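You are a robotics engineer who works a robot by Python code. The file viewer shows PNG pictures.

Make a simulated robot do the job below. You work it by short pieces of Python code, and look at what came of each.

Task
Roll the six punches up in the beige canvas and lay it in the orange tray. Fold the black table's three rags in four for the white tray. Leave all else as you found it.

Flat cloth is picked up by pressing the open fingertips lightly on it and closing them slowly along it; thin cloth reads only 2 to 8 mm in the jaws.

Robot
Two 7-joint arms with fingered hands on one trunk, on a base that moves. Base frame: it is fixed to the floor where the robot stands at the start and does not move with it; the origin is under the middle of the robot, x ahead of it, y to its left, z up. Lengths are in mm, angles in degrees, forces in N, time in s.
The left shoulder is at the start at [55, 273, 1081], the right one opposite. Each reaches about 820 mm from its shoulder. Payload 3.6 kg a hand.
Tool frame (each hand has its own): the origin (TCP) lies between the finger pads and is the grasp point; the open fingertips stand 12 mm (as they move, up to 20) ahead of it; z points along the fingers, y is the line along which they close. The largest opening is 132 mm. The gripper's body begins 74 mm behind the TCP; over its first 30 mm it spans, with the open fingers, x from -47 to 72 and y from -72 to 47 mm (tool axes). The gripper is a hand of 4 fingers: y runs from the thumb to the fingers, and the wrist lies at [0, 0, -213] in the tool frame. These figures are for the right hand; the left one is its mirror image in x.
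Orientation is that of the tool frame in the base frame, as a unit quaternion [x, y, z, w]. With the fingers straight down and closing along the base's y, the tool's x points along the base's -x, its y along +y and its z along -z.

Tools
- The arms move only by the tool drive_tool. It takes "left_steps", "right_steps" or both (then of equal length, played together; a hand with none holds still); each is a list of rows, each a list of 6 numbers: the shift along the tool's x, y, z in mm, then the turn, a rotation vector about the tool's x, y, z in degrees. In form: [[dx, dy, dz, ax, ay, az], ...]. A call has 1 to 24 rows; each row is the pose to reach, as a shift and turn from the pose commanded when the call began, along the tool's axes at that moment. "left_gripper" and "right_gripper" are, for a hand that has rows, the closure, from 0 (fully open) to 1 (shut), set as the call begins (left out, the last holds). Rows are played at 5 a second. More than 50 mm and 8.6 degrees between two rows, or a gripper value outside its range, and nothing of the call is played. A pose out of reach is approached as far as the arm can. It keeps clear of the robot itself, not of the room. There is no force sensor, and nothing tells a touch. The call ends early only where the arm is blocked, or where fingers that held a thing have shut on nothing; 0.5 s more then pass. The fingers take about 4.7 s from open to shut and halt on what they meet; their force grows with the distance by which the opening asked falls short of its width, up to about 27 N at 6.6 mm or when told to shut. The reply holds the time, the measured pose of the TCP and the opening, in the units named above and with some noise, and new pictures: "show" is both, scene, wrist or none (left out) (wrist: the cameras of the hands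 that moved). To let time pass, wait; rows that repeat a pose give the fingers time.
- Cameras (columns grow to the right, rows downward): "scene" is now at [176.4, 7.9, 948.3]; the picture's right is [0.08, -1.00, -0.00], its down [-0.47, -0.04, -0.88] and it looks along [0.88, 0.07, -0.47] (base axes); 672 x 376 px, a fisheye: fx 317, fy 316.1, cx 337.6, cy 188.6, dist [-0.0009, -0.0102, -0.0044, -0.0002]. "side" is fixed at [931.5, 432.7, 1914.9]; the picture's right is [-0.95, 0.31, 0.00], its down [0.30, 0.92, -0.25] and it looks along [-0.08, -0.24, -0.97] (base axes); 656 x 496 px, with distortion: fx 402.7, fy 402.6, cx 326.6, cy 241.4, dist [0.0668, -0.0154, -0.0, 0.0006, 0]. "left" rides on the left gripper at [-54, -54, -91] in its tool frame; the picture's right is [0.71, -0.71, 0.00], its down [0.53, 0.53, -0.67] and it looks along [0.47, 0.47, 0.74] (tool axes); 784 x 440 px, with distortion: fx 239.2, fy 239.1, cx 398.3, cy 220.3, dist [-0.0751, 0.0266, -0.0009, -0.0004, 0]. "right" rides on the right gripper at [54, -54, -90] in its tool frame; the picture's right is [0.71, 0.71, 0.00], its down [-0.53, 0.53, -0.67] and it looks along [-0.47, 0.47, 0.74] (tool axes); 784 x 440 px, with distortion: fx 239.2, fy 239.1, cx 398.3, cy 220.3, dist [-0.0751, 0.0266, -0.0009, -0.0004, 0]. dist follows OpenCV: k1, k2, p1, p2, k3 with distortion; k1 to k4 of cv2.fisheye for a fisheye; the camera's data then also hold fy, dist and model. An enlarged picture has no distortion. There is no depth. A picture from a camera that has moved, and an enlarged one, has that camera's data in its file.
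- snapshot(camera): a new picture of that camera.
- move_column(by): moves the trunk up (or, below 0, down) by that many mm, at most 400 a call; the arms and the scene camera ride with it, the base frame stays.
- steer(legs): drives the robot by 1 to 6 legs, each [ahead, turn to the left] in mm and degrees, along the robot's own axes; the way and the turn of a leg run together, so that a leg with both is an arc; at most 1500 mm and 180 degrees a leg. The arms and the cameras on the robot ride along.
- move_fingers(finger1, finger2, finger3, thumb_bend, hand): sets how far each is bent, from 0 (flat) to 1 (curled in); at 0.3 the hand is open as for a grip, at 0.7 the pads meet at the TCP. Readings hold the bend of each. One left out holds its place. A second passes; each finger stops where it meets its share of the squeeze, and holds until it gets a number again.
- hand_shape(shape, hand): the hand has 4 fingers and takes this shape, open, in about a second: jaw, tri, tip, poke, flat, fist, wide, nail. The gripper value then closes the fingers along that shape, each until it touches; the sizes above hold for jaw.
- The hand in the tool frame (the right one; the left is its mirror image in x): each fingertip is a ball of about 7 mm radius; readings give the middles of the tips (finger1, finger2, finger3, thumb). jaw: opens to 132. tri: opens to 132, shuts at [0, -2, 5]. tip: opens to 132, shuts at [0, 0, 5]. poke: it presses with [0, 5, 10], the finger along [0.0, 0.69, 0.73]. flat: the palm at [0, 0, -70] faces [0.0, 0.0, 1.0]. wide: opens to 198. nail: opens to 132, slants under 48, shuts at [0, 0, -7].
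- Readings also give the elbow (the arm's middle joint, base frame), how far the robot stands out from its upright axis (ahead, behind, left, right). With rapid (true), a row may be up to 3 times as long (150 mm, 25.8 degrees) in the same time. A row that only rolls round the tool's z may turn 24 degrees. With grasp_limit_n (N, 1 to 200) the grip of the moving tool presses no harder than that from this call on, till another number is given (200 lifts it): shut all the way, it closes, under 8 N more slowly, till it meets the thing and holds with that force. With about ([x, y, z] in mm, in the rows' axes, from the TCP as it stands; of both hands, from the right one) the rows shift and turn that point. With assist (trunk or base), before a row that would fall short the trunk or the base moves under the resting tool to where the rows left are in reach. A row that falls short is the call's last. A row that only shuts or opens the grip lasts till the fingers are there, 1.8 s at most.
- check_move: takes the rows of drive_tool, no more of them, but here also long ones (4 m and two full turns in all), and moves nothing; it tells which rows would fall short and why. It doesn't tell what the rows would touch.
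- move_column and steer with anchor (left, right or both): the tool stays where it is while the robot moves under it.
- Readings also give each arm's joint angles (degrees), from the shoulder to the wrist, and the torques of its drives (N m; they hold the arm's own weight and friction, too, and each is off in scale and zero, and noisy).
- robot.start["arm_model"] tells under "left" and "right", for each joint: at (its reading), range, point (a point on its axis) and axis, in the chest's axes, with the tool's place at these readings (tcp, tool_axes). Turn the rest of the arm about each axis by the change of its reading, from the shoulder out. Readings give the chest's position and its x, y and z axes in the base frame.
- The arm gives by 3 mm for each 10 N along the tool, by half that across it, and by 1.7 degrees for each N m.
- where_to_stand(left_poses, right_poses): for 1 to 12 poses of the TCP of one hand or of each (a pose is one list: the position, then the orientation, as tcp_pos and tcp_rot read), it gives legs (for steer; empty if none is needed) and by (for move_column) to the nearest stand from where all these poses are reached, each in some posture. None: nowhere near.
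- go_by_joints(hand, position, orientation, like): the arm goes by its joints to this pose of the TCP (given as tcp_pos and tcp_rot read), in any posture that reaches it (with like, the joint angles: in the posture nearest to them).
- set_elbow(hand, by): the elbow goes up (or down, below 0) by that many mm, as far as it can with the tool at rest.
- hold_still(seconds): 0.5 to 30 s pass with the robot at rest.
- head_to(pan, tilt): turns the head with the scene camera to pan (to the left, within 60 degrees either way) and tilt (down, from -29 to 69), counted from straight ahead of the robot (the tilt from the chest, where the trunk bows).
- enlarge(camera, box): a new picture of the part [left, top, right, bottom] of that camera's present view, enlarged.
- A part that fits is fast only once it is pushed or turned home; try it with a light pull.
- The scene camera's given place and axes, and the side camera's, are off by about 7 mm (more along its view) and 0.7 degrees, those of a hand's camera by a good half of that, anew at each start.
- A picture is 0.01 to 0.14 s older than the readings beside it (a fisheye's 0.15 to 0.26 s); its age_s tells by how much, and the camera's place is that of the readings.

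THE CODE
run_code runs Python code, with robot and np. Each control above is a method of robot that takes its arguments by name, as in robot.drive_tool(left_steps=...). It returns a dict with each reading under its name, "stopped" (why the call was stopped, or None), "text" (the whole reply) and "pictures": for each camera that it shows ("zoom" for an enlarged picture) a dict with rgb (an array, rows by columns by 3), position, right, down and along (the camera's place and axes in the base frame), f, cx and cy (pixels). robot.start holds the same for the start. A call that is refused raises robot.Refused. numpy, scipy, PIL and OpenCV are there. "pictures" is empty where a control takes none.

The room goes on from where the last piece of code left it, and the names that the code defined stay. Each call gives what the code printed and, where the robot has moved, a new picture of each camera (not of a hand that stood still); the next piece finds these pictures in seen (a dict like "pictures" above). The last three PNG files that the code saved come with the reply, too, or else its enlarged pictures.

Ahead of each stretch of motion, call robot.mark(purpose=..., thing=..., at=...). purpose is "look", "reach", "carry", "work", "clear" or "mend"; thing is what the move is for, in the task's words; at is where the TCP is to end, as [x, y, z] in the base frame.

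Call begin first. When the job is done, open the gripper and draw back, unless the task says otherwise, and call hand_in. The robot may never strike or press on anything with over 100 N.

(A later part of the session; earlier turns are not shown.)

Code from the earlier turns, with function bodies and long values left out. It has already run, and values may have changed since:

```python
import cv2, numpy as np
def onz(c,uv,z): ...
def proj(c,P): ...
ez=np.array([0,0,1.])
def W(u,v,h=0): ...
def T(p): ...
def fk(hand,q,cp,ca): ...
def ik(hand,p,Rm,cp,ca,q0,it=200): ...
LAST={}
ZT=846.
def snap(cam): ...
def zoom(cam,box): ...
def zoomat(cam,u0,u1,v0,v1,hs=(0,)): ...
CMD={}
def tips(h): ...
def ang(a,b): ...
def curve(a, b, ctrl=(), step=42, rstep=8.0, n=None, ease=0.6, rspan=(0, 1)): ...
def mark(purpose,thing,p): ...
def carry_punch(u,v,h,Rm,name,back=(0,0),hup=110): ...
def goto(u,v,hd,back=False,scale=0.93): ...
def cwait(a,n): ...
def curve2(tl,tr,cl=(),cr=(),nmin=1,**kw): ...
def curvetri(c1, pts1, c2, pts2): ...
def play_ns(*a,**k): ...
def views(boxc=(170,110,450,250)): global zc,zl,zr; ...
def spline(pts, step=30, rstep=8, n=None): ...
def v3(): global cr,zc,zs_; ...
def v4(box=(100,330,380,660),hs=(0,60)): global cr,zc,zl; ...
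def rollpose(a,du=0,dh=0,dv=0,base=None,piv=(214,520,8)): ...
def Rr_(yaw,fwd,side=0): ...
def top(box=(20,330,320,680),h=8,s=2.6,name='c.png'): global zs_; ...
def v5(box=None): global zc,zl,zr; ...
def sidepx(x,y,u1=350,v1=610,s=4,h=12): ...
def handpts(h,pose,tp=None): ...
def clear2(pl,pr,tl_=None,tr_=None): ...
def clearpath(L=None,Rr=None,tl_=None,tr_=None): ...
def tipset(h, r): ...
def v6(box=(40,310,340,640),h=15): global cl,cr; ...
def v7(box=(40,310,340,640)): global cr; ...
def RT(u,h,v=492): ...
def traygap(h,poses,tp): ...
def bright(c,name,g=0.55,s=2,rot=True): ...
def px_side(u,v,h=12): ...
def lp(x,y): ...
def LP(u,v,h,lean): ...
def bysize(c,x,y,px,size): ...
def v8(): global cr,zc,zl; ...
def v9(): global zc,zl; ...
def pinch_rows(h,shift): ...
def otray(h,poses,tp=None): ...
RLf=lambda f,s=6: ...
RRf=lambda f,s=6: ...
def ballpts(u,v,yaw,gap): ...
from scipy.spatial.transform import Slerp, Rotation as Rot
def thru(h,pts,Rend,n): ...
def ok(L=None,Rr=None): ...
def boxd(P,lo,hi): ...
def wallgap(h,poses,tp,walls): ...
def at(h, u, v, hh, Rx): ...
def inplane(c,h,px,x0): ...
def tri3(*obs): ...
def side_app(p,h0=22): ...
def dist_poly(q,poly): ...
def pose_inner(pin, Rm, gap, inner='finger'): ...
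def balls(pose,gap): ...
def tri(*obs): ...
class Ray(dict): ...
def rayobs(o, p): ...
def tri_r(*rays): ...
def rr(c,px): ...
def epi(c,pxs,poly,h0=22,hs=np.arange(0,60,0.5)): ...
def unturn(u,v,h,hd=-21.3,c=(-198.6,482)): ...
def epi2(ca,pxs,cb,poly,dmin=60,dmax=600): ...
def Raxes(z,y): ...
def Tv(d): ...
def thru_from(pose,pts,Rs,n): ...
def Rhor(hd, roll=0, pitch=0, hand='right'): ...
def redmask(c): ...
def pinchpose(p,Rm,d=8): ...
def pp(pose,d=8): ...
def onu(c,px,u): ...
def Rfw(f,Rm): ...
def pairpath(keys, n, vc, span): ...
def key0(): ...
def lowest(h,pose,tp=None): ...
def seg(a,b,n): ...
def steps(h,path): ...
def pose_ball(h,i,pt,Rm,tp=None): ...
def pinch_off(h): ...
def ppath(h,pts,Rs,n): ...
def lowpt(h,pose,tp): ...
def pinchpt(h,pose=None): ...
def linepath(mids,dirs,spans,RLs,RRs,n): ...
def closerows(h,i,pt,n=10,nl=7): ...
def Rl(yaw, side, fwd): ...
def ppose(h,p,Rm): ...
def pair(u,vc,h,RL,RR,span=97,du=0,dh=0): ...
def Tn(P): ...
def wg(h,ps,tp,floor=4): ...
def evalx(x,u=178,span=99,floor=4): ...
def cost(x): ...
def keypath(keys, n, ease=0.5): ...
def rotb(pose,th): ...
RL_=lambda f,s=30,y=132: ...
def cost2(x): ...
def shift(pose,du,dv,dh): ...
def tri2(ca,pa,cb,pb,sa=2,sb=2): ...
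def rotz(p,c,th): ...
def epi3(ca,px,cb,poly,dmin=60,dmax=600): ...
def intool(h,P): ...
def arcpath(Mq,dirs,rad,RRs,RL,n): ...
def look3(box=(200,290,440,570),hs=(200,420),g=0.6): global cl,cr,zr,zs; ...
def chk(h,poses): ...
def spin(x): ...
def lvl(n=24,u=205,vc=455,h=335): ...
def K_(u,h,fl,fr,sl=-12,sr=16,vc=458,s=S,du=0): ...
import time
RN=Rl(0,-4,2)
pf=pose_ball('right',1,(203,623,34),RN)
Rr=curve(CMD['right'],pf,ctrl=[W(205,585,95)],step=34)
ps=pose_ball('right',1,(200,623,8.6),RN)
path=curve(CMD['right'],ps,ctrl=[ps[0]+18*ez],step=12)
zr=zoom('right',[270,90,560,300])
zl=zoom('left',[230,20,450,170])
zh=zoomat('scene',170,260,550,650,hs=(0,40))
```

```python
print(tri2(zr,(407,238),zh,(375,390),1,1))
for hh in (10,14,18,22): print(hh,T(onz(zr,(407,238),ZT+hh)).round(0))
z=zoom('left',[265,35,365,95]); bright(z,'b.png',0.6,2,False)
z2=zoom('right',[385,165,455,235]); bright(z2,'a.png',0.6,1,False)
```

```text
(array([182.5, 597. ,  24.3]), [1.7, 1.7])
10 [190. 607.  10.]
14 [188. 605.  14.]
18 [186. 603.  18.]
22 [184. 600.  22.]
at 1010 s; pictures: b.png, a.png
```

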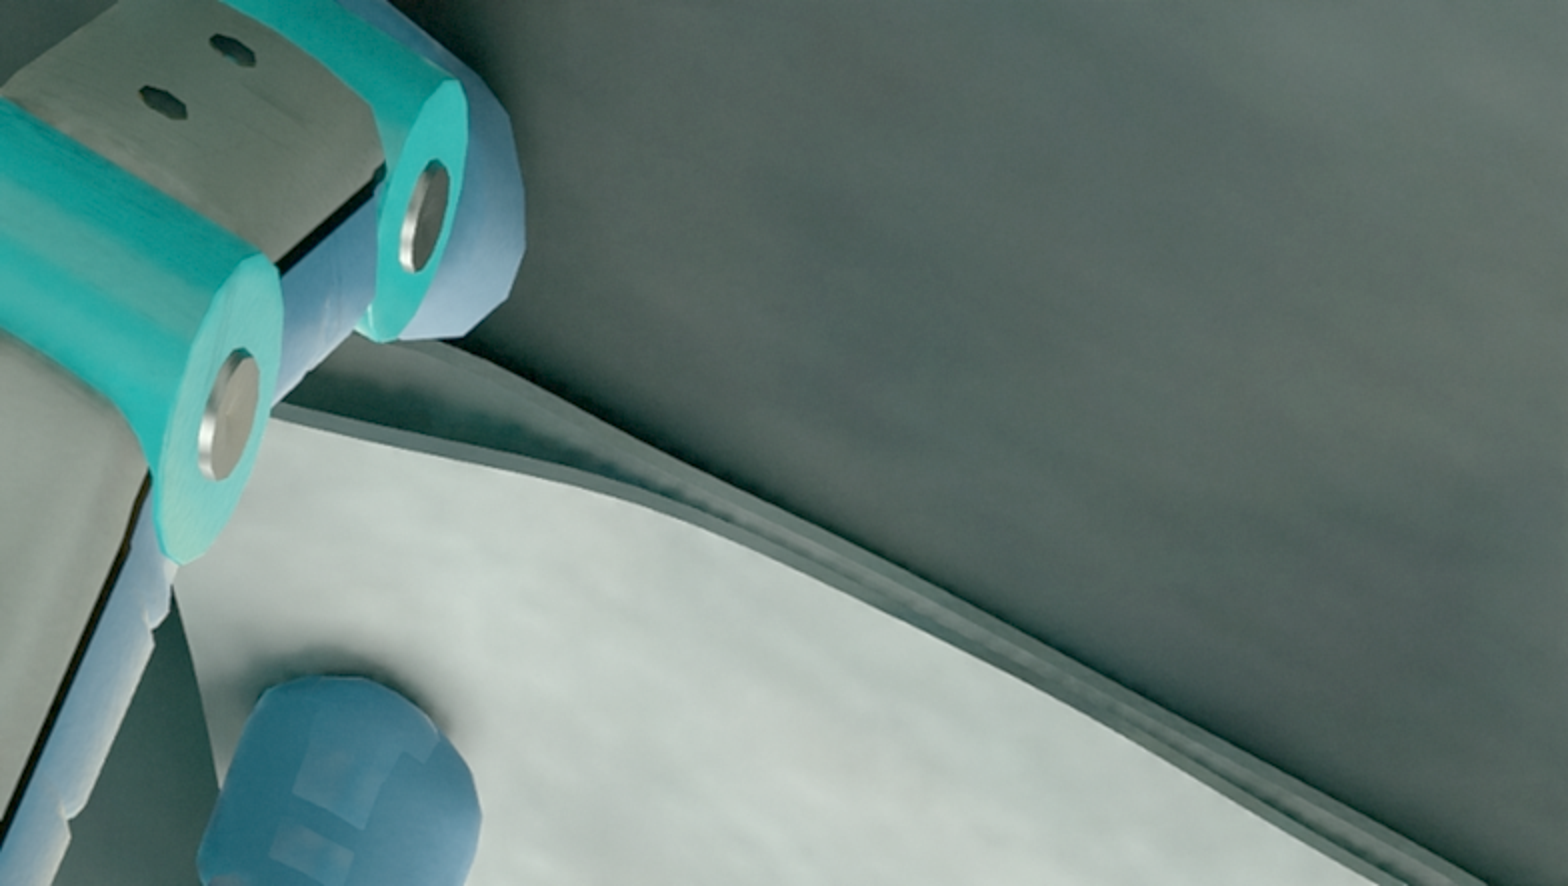

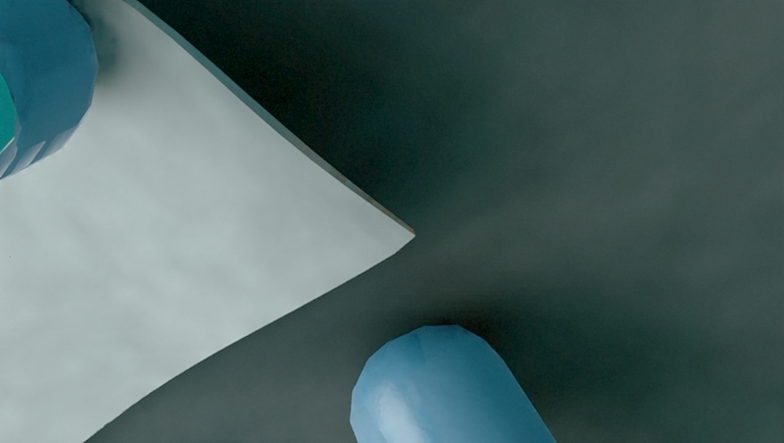

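```python
tp=np.array(LAST['right_fingertips']); th=CMD['right'][0]+CMD['right'][1].apply(tp[3])
def yawabout(pose,c,a):
    Rz=Rot.from_rotvec(np.radians(a)*ez); return (c+Rz.apply(pose[0]-c),Rz*pose[1])
path=[yawabout(CMD['right'],th,a) for a in (7,14,17)]
play_ns(None,path,quiet=True); print(T(tips('right')).round(1))
ps=CMD['right'];dv=-ps[1].apply([0,1,0]); dv=dv-ez*(dv@ez); dv/=np.linalg.norm(dv)
path=[(ps[0]+dv*s,ps[1]) for s in (1.5,4,6.5,9,11.5,14,16,17,17,17,17)]
play_ns(None,path,gr=1)
print(T(tips('right')).round(1),np.round(LAST['right_fingertips'],1))
zr=zoom('right',[290,110,520,290]); bright(zr,'a.png',0.8,2,False)
zl=zoom('left',[230,20,450,170]); bright(zl,'b.png',0.7,2,False)
zh=zoomat('scene',170,260,540,640,hs=(0,40)); bright(zh,'c.png',0.8,1,False)
```

```text
[[105.9 571.7  20.6]
 [186.3 620.8  11.4]
 [284.9 627.7  32.2]
 [201.4 574.2  13.6]]
right tcp [198.  582.6  19.6] err [0.7 2.1 4. ] rot err 0.5 gap 0.0 tip h [16.3 11.9 22.1 14.2] q [ 87.  17. -99.  84.  87. -68.  -1.]
[[117.9 557.6  16.3]
 [195.1 593.2  11.9]
 [276.8 606.7  22.1]
 [198.3 581.7  14.2]] [[ 84.   -0.4   0.2]
 [  0.   11.5   7. ]
 [-82.4   0.1   0.6]
 [  0.2  -0.6   5.4]]
at 1013 s; pictures: scene, right, side, a.png, b.png, c.png
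```

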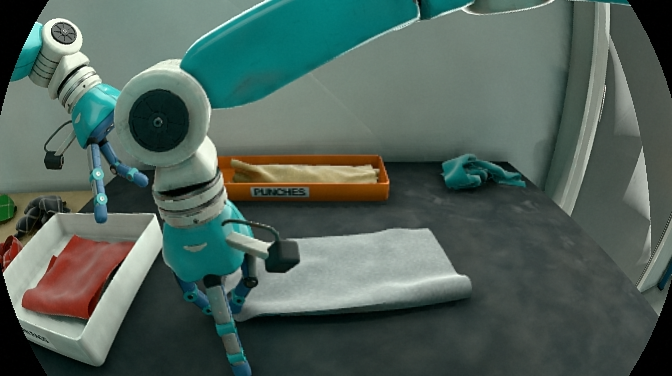

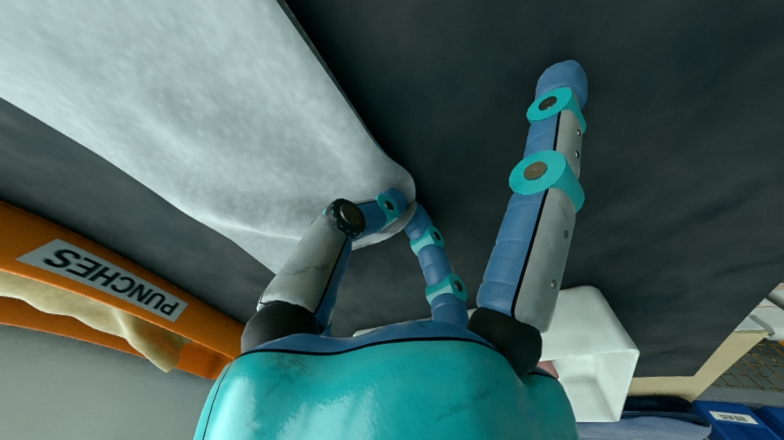

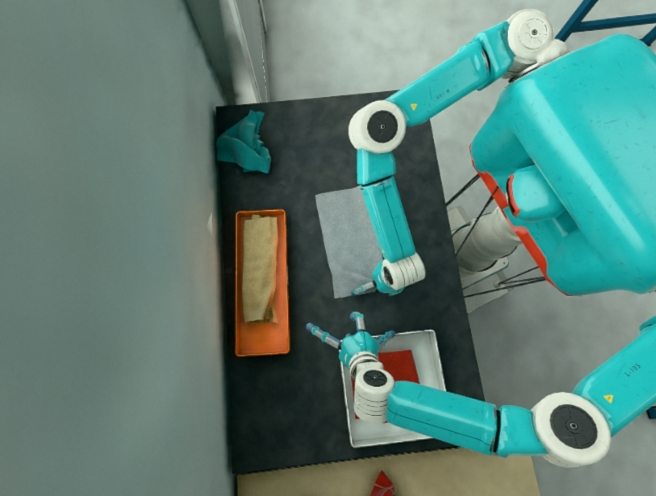

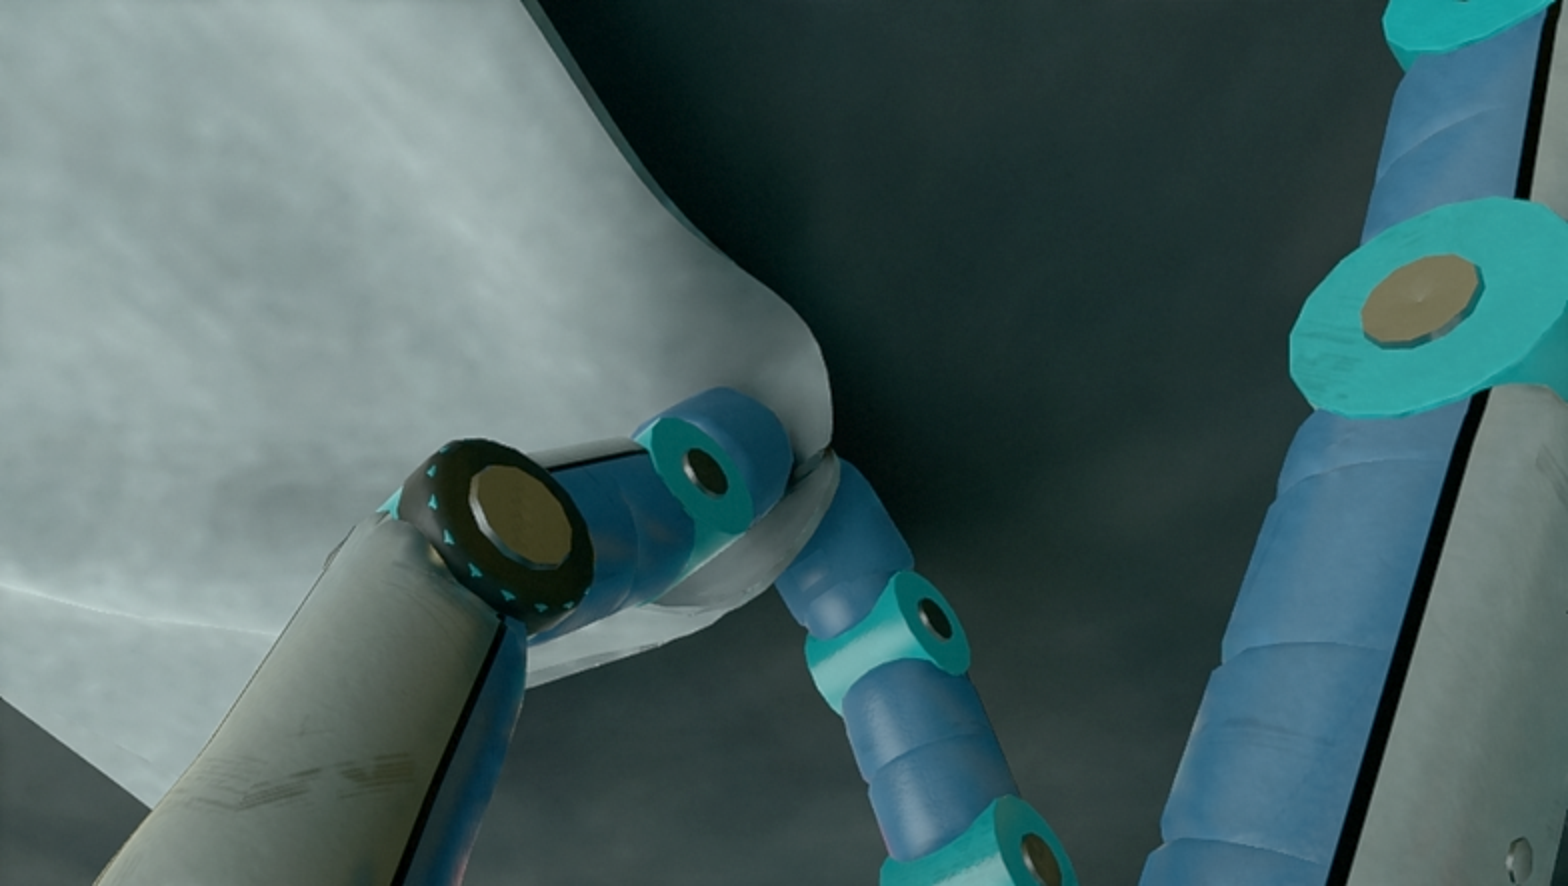

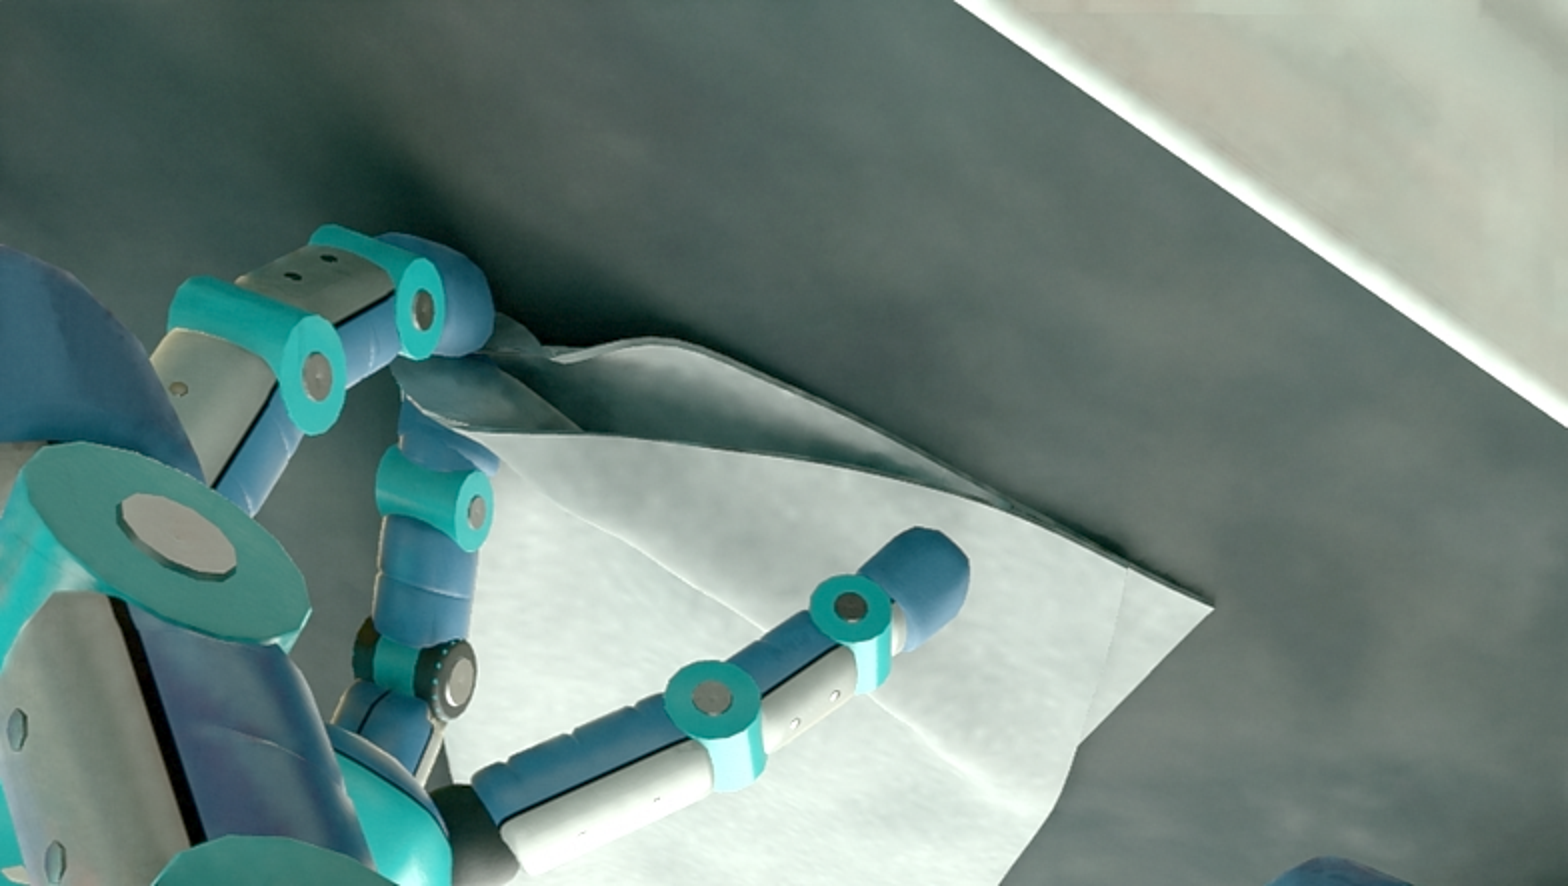

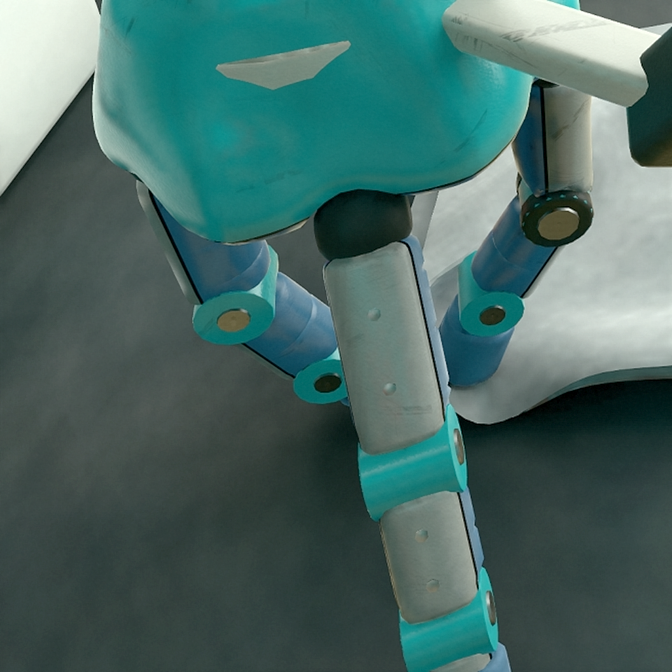

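```python
RS=Rhor(-100,-90,33,'left')
tpl=np.array(LAST['left_fingertips'])
for pt in [(262,640,40),(262,630,14),(262,590,13),(285,580,13)]:
    ps=pose_ball('left',1,pt,RS); print(pt,Tn(ps[0]+ps[1].apply(tpl)).round(0).tolist(),'wg',round(wg('left',ps,tpl,0),1),'cam',T(ps[0]+RS.apply([-54,-54,-91])).round(0))
pr=ppose('right',(175,585,92),Rl(-10,-4,4))
pl=pose_ball('left',1,(268,640,45),RS)
L,Rr=curve2(pl,pr,cl=[W(300,680,110)],cr=[W(198,584,60)],nmin=8)
print(len(L),ok(L,Rr),clearpath(L,Rr),[round(wg('left',p,tpl,0)) for p in L])
for pt in [(262,630,14),(262,590,13),(285,580,13)]:
    print(clear2(pose_ball('left',1,pt,RS),pr))
```

```text
(262, 640, 40) [[352.0, 620.0, 67.0], [262.0, 640.0, 40.0], [167.0, 655.0, 69.0], [258.0, 614.0, 81.0]] wg 5.7 cam [322. 667. 158.]
(262, 630, 14) [[352.0, 610.0, 41.0], [262.0, 630.0, 14.0], [167.0, 645.0, 43.0], [258.0, 604.0, 55.0]] wg -7.7 cam [322. 657. 132.]
(262, 590, 13) [[352.0, 570.0, 40.0], [262.0, 590.0, 13.0], [167.0, 605.0, 42.0], [258.0, 564.0, 54.0]] wg -5.6 cam [322. 617. 131.]
(285, 580, 13) [[375.0, 560.0, 40.0], [285.0, 580.0, 13.0], [190.0, 595.0, 42.0], [281.0, 554.0, 54.0]] wg -5.6 cam [345. 607. 131.]
24 left hand would fall short: row 12, 13, 14, 15, 16, 17, 18, 19, 20, 21, 22, 23, 24 (row 12: joint 7 at its end (1 is at the shoulder); short by 3.0 mm and 5.0 degrees; another posture of the arm reaches the last pose; with assist the robot looks for a place from which the rows are in reach)
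left fingertips at the last pose, as now bent (base frame): [[898.0, 342.0, 918.0], [814.0, 380.0, 891.0], [725.0, 415.0, 920.0], [804.0, 355.0, 933.0]]
right fingertips at the last pose, as now bent (base frame): [[632.0, 372.0, 938.0], [714.0, 351.0, 938.0], [785.0, 310.0, 951.0], [709.0, 339.0, 941.0]]
 [66, 62, 57, 54, 52, 49, 48, 47, 47, 49, 48, 34, 21, 8, -1, -4, 0, -2, -9, -9, -3, 9, 22, 34] [53, 44, 35, 28, 21, 17, 15, 14, 13, 12, 8, 4, -2, -8, -9, -3, 4, 12, 10, 8, 7, 7, 7, 9]
(np.float64(33.02814303562856), array([260., 615.,  93.]), array([255., 566., 105.]))
(np.float64(-1.3902768159145182), array([260., 575.,  92.]), array([255., 566., 105.]))
(np.float64(13.061510767431145), array([283., 565.,  92.]), array([255., 566., 105.]))
at 1013 s; pictures: scene, side
```

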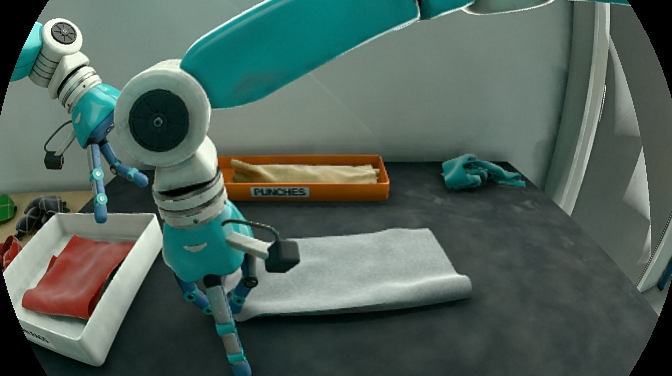

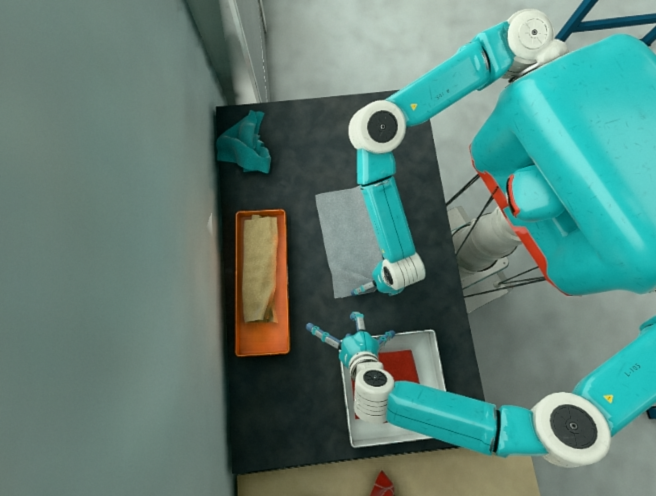

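```python
am=robot.start['arm_model']
for h in ('left','right'):
    print(h,am[h].keys() if isinstance(am[h],dict) else type(am[h]))
    print(am[h])
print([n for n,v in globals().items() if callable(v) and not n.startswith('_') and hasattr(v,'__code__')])
print({k:v for k,v in LAST.items() if 'chest' in k})
```

```text
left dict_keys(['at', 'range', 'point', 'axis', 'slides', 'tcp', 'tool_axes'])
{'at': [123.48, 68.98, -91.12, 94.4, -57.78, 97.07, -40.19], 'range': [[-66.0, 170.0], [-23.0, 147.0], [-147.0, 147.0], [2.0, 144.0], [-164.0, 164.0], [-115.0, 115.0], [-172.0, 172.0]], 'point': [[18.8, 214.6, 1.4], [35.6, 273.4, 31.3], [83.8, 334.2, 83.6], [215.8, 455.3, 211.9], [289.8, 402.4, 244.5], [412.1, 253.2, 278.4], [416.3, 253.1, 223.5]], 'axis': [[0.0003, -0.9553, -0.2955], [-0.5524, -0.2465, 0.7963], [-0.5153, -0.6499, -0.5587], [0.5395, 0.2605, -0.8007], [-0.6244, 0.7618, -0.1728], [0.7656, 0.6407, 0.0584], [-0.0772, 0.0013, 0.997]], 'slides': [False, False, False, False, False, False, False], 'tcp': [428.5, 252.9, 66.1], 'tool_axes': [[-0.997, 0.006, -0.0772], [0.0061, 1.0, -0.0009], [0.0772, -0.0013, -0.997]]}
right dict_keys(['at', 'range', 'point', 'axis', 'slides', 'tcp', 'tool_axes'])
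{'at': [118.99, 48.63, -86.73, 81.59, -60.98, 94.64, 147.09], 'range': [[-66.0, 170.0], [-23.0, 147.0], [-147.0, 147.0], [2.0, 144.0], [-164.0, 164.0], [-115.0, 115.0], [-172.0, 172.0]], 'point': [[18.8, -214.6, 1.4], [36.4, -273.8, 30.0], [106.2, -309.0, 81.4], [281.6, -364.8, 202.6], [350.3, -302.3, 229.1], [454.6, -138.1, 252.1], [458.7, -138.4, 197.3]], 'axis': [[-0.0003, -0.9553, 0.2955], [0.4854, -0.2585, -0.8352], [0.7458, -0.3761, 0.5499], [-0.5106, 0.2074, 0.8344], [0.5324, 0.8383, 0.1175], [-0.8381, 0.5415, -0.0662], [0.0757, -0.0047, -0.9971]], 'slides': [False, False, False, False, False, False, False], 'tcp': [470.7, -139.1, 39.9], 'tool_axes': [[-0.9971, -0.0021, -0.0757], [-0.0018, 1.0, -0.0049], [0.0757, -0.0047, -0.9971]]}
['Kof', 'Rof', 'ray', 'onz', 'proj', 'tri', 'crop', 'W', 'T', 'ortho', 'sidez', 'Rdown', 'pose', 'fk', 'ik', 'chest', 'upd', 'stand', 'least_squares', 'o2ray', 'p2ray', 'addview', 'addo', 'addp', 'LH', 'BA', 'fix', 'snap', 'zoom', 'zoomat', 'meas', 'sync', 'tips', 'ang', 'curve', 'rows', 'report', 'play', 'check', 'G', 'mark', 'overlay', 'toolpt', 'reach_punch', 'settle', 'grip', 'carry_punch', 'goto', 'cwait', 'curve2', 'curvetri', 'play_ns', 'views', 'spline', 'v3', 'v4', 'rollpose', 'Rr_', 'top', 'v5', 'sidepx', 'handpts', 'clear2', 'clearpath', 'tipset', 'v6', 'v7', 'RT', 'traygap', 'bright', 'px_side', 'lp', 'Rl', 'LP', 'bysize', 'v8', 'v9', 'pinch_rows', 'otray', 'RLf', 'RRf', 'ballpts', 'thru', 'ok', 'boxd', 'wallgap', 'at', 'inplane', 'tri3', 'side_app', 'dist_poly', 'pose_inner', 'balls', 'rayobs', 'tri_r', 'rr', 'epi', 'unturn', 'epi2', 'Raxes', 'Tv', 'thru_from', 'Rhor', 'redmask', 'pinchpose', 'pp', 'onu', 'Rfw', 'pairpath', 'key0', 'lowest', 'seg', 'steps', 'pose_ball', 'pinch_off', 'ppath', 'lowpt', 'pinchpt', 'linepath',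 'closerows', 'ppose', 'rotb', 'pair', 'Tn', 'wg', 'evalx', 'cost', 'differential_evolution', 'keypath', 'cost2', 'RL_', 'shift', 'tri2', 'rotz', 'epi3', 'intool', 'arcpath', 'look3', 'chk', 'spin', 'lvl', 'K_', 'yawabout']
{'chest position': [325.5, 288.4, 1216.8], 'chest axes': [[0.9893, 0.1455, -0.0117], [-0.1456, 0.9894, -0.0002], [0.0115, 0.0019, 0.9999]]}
at 1013 s; pictures: none, as the robot has not moved
```

```python
pr=ppose('right',(178,580,95),Rl(-10,-2,4))
Rr=curve(CMD['right'],pr,ctrl=[W(197,583,50)],step=12,rstep=4)
print(len(Rr),chk('right',Rr),clearpath(None,Rr))
mark('work','grey rag',pr[0])
play_ns(None,Rr)
zl=zoom('left',[200,10,520,220]); bright(zl,'b.png',0.7,2,False)
zh=zoomat('scene',160,350,440,640,hs=(0,120)); bright(zh,'c.png',0.8,1,False)
top((120,400,280,680),h=10,s=2.2,name='a.png')
```

```text
9 every row is in reach [72, 72, 74, 77, 77, 77, 76, 77, 78]
right tcp [177.2 575.5 103. ] err [0.5 0.7 1.7] rot err 0.1 gap 0.0 tip h [ 93.2  95.8 104.1  97.6] q [ 95.  23. -93.  97.  91. -73.  32.]
at 1016 s; pictures: scene, right, side, b.png, c.png, a.png
```

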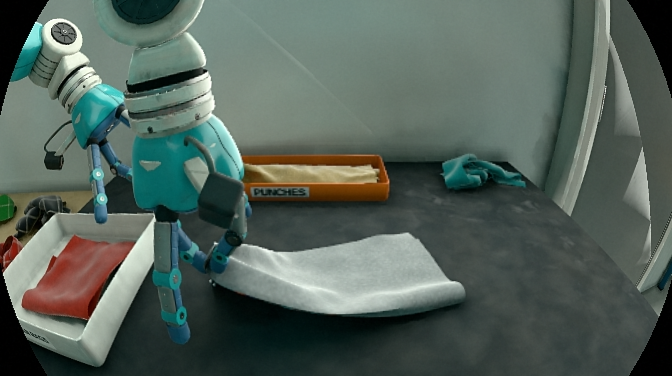

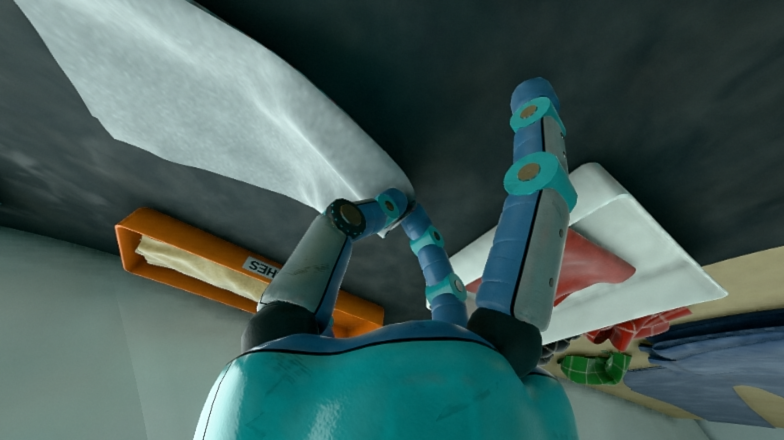

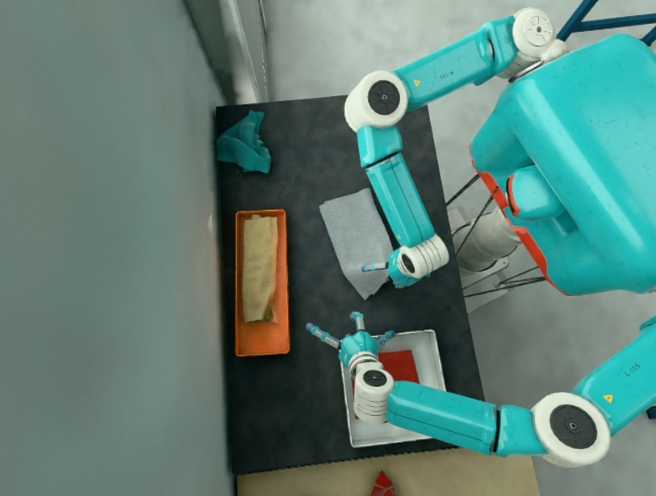

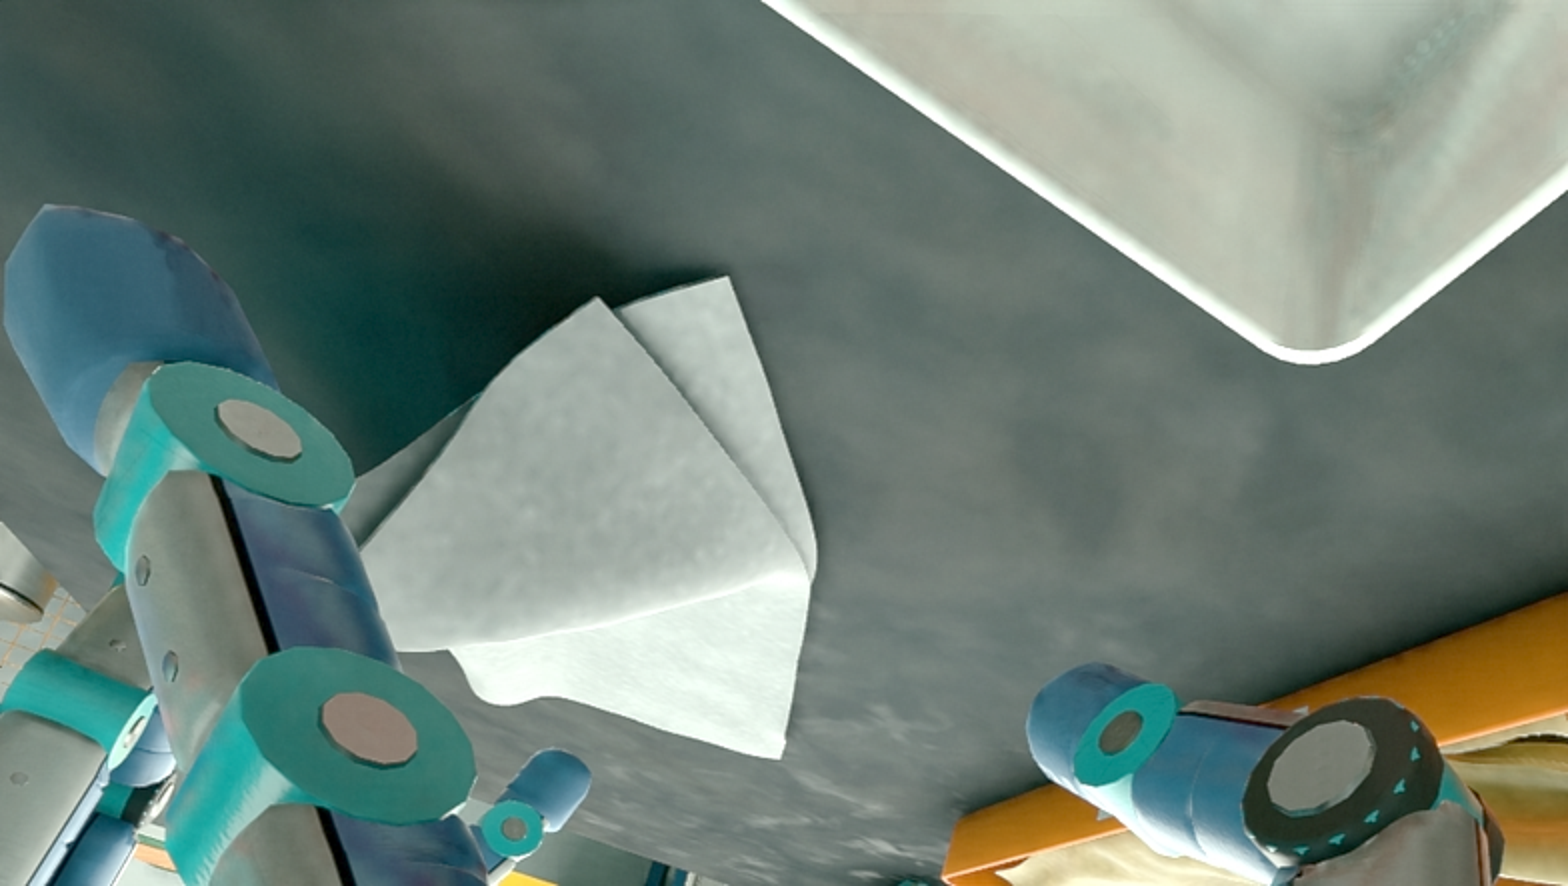

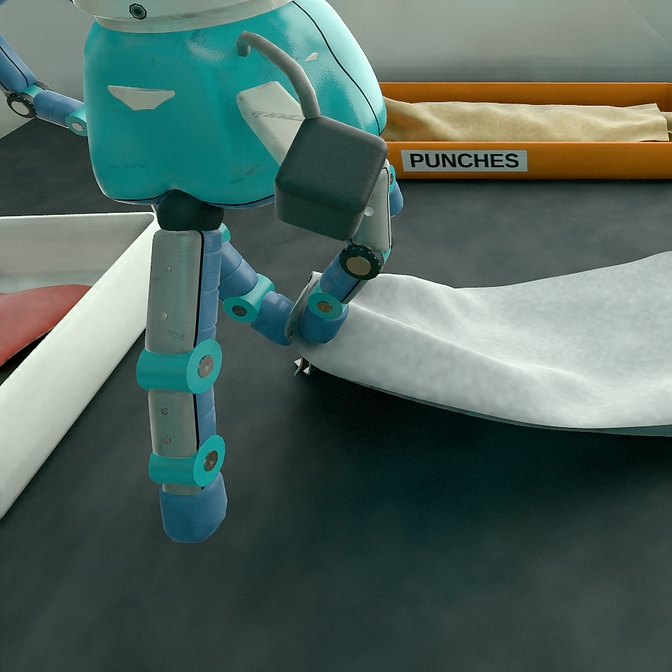

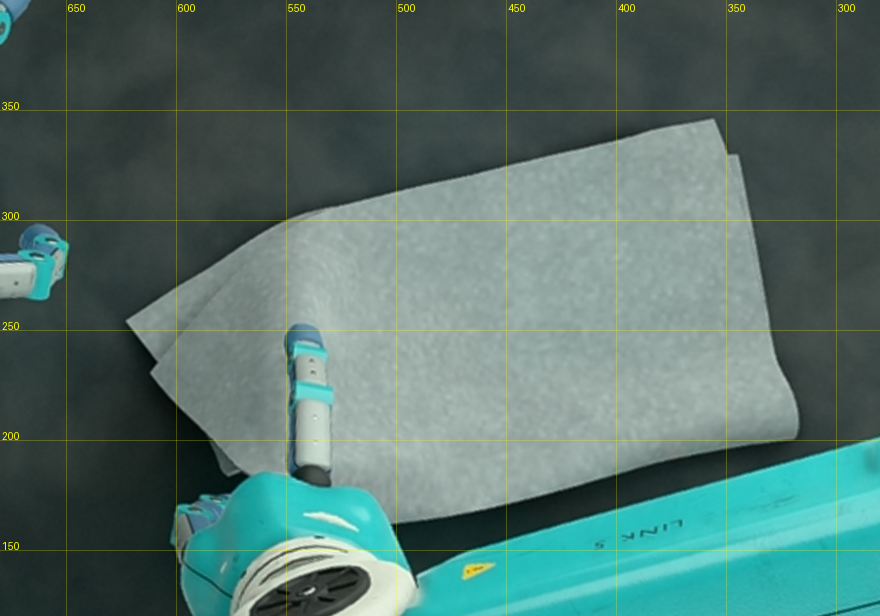

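```python
zs=zoomat('side',150,320,520,650,hs=(0,100)); bright(zs,'a.png',0.7,1,False)
zr=zoom('right',[280,150,440,270]); bright(zr,'b.png',0.7,1,False)
zh2=zoomat('scene',170,270,560,630,hs=(0,60)); bright(zh2,'c.png',0.6,1,False)
for nm,px in (('top',(598,297)),('bot',(728,277)),('ridge end',(815,575))):
    for hh in (4,10,20,30): print(nm,T(onz(zl,(px[0]/2,px[1]/2),ZT+hh)).round(0),end='')
    print()
print(zs['rgb'].shape,zh2['rgb'].shape,zr['rgb'].shape)
```

```text
top [227. 586.   4.]top [229. 594.  10.]top [231. 607.  20.]top [233. 620.  30.]
bot [253. 613.   4.]bot [253. 619.  10.]bot [253. 631.  20.]bot [254. 642.  30.]
ridge end [305. 518.   4.]ridge end [303. 528.  10.]ridge end [300. 545.  20.]ridge end [298. 562.  30.]
(502, 656, 3) (672, 672, 3) (443, 784, 3)
at 1016 s; pictures: a.png, b.png, c.png
```

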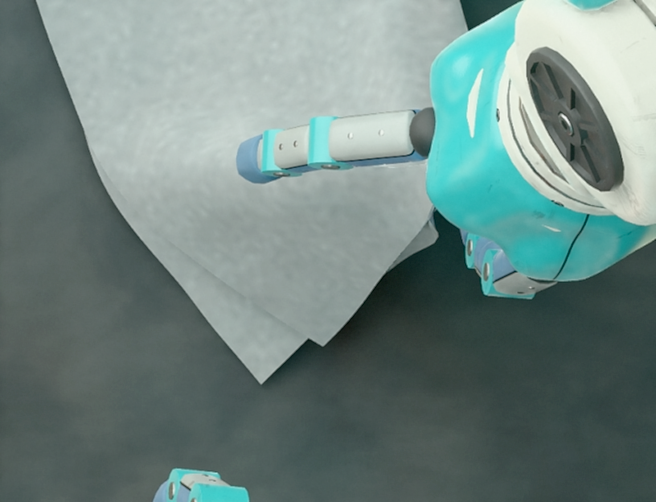

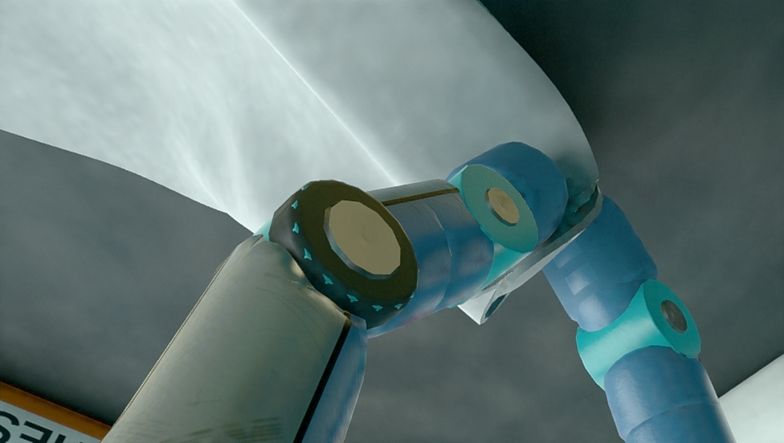

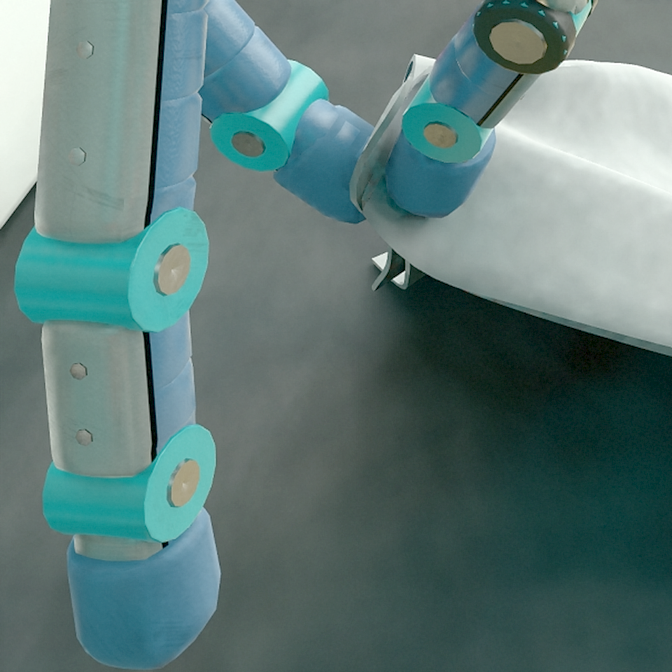

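```python
cp=np.array(LAST['chest position']);ca=LAST['chest axes']
qL=np.array(LAST['left_joint angles']); qf=qL.copy(); qf[4]-=180; qf[5]*=-1; qf[6]+=180
t,Rt,_,_=fk('left',qf,cp,ca); print(T(t),ang(Rot.from_matrix(Rt),CMD['left'][1]))
RS=Rhor(-105,-90,40,'left')
seqp=[pose_ball('left',1,(245,650,70),RS),pose_ball('left',1,(225,600,16),RS),pose_ball('left',1,(260,595,16),RS),ppose('left',(240,600,200),Rl(30,-30,0)),ppose('left',(240,700,370),Rl(90,-25,10)),ppose('left',(290,880,320),Rl(90,-15,20)),ppose('left',(126,880,175),Rl(90,-15,10)),ppose('left',(260,875,65),Rl(90,-10,10))]
q=np.array([88,32,-94,57,-30,70,-104.])
QS=[]
for p,Rm in seqp:
    q,e=ik('left',p,Rm,cp,ca,q); QS.append(q); print(T(p).round(0),q.round(0),round(e,1),'elbow',T(fk('left',q,cp,ca)[2][3]).round(0))
print()
for s in np.linspace(0,1,11):
    q=qL+(QS[0]-qL)*s; t,Rt,pts,_=fk('left',q,cp,ca); ps=(t,Rot.from_matrix(Rt))
    print(round(s,1),T(t).round(0),'clear',round(clear2(ps,CMD['right'])[0]),'tray',round(wg('left',ps,tpl,0)),'umax',Tn(handpts('left',ps)[0])[:,0].max().round(0))
```

```text
[304.5 690.1 137.3] 0.18061888617613747
[242. 638.  92.] [  80.   27.  -95.   54.  -28.   71. -104.] 0.1 elbow [ 25. 866. 338.]
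[222. 588.  38.] [  76.   22.  -97.   57.  -30.   62. -104.] 0.3 elbow [ 27. 847. 308.]
[257. 583.  38.] [  76.   12.  -95.   36.  -28.   72. -108.] 0.1 elbow [ 40. 795. 293.]
[240. 602. 204.] [ 111.   33. -112.   82.  -26.   48.  -42.] 0.1 elbow [ 16. 847. 508.]
[240. 702. 374.] [ 134.   46. -127.   82.  -13.   60.    5.] 0.1 elbow [-71. 856. 619.]
[289. 881. 325.] [ 123.   51. -132.   68.  -22.   57.  -12.] 0.2 elbow [-65. 908. 570.]
[126. 881. 180.] [ 124.   66. -145.  107.  -37.   37.   -5.] 0.2 elbow [-133.  960.  565.]
[260. 876.  70.] [ 100.   41. -134.   71.  -31.   38.   -7.] 0.1 elbow [ -5. 910. 454.]

0.0 [305. 690. 137.] clear 79 tray 62 umax 396.0
0.1 [358. 729. 118.] clear 140 tray 45 umax 439.0
0.2 [409. 758. 124.] clear 152 tray 17 umax 471.0
0.3 [450. 768. 149.] clear 151 tray 72 umax 486.0
0.4 [474. 755. 181.] clear 151 tray 112 umax 490.0
0.5 [477. 722. 208.] clear 150 tray 147 umax 492.0
0.6 [457. 679. 219.] clear 150 tray 145 umax 498.0
0.7 [417. 638. 209.] clear 116 tray 127 umax 483.0
0.8 [363. 612. 179.] clear 37 tray 99 umax 446.0
0.9 [302. 611. 137.] clear 7 tray 66 umax 393.0
1.0 [242. 638.  92.] clear 36 tray 20 umax 332.0
at 1016 s; pictures: none, as the robot has not moved
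```

```python
pr=ppose('right',(160,582,60),Rl(-22,-2,0))
Rr=curve(CMD['right'],pr,step=9,rstep=4)
print(len(Rr),chk('right',Rr))
play_ns(None,Rr)
time.sleep(0.5)
zl=zoom('left',[180,0,500,210]); bright(zl,'b.png',0.7,2,False)
zh=zoomat('scene',140,330,480,650,hs=(0,80)); bright(zh,'c.png',0.8,1,False)
top((100,400,280,680),h=10,s=2.2,name='a.png')
```

```text
5 every row is in reach
right tcp [158.6 578.5  67.8] err [0.6 1.4 1.4] rot err 0.2 gap 0.0 tip h [62.4 60.5 64.5 62.4] q [ 92.  20. -95.  95.  91. -69.  44.]
at 1017 s; pictures: scene, right, side, b.png, c.png, a.png
```

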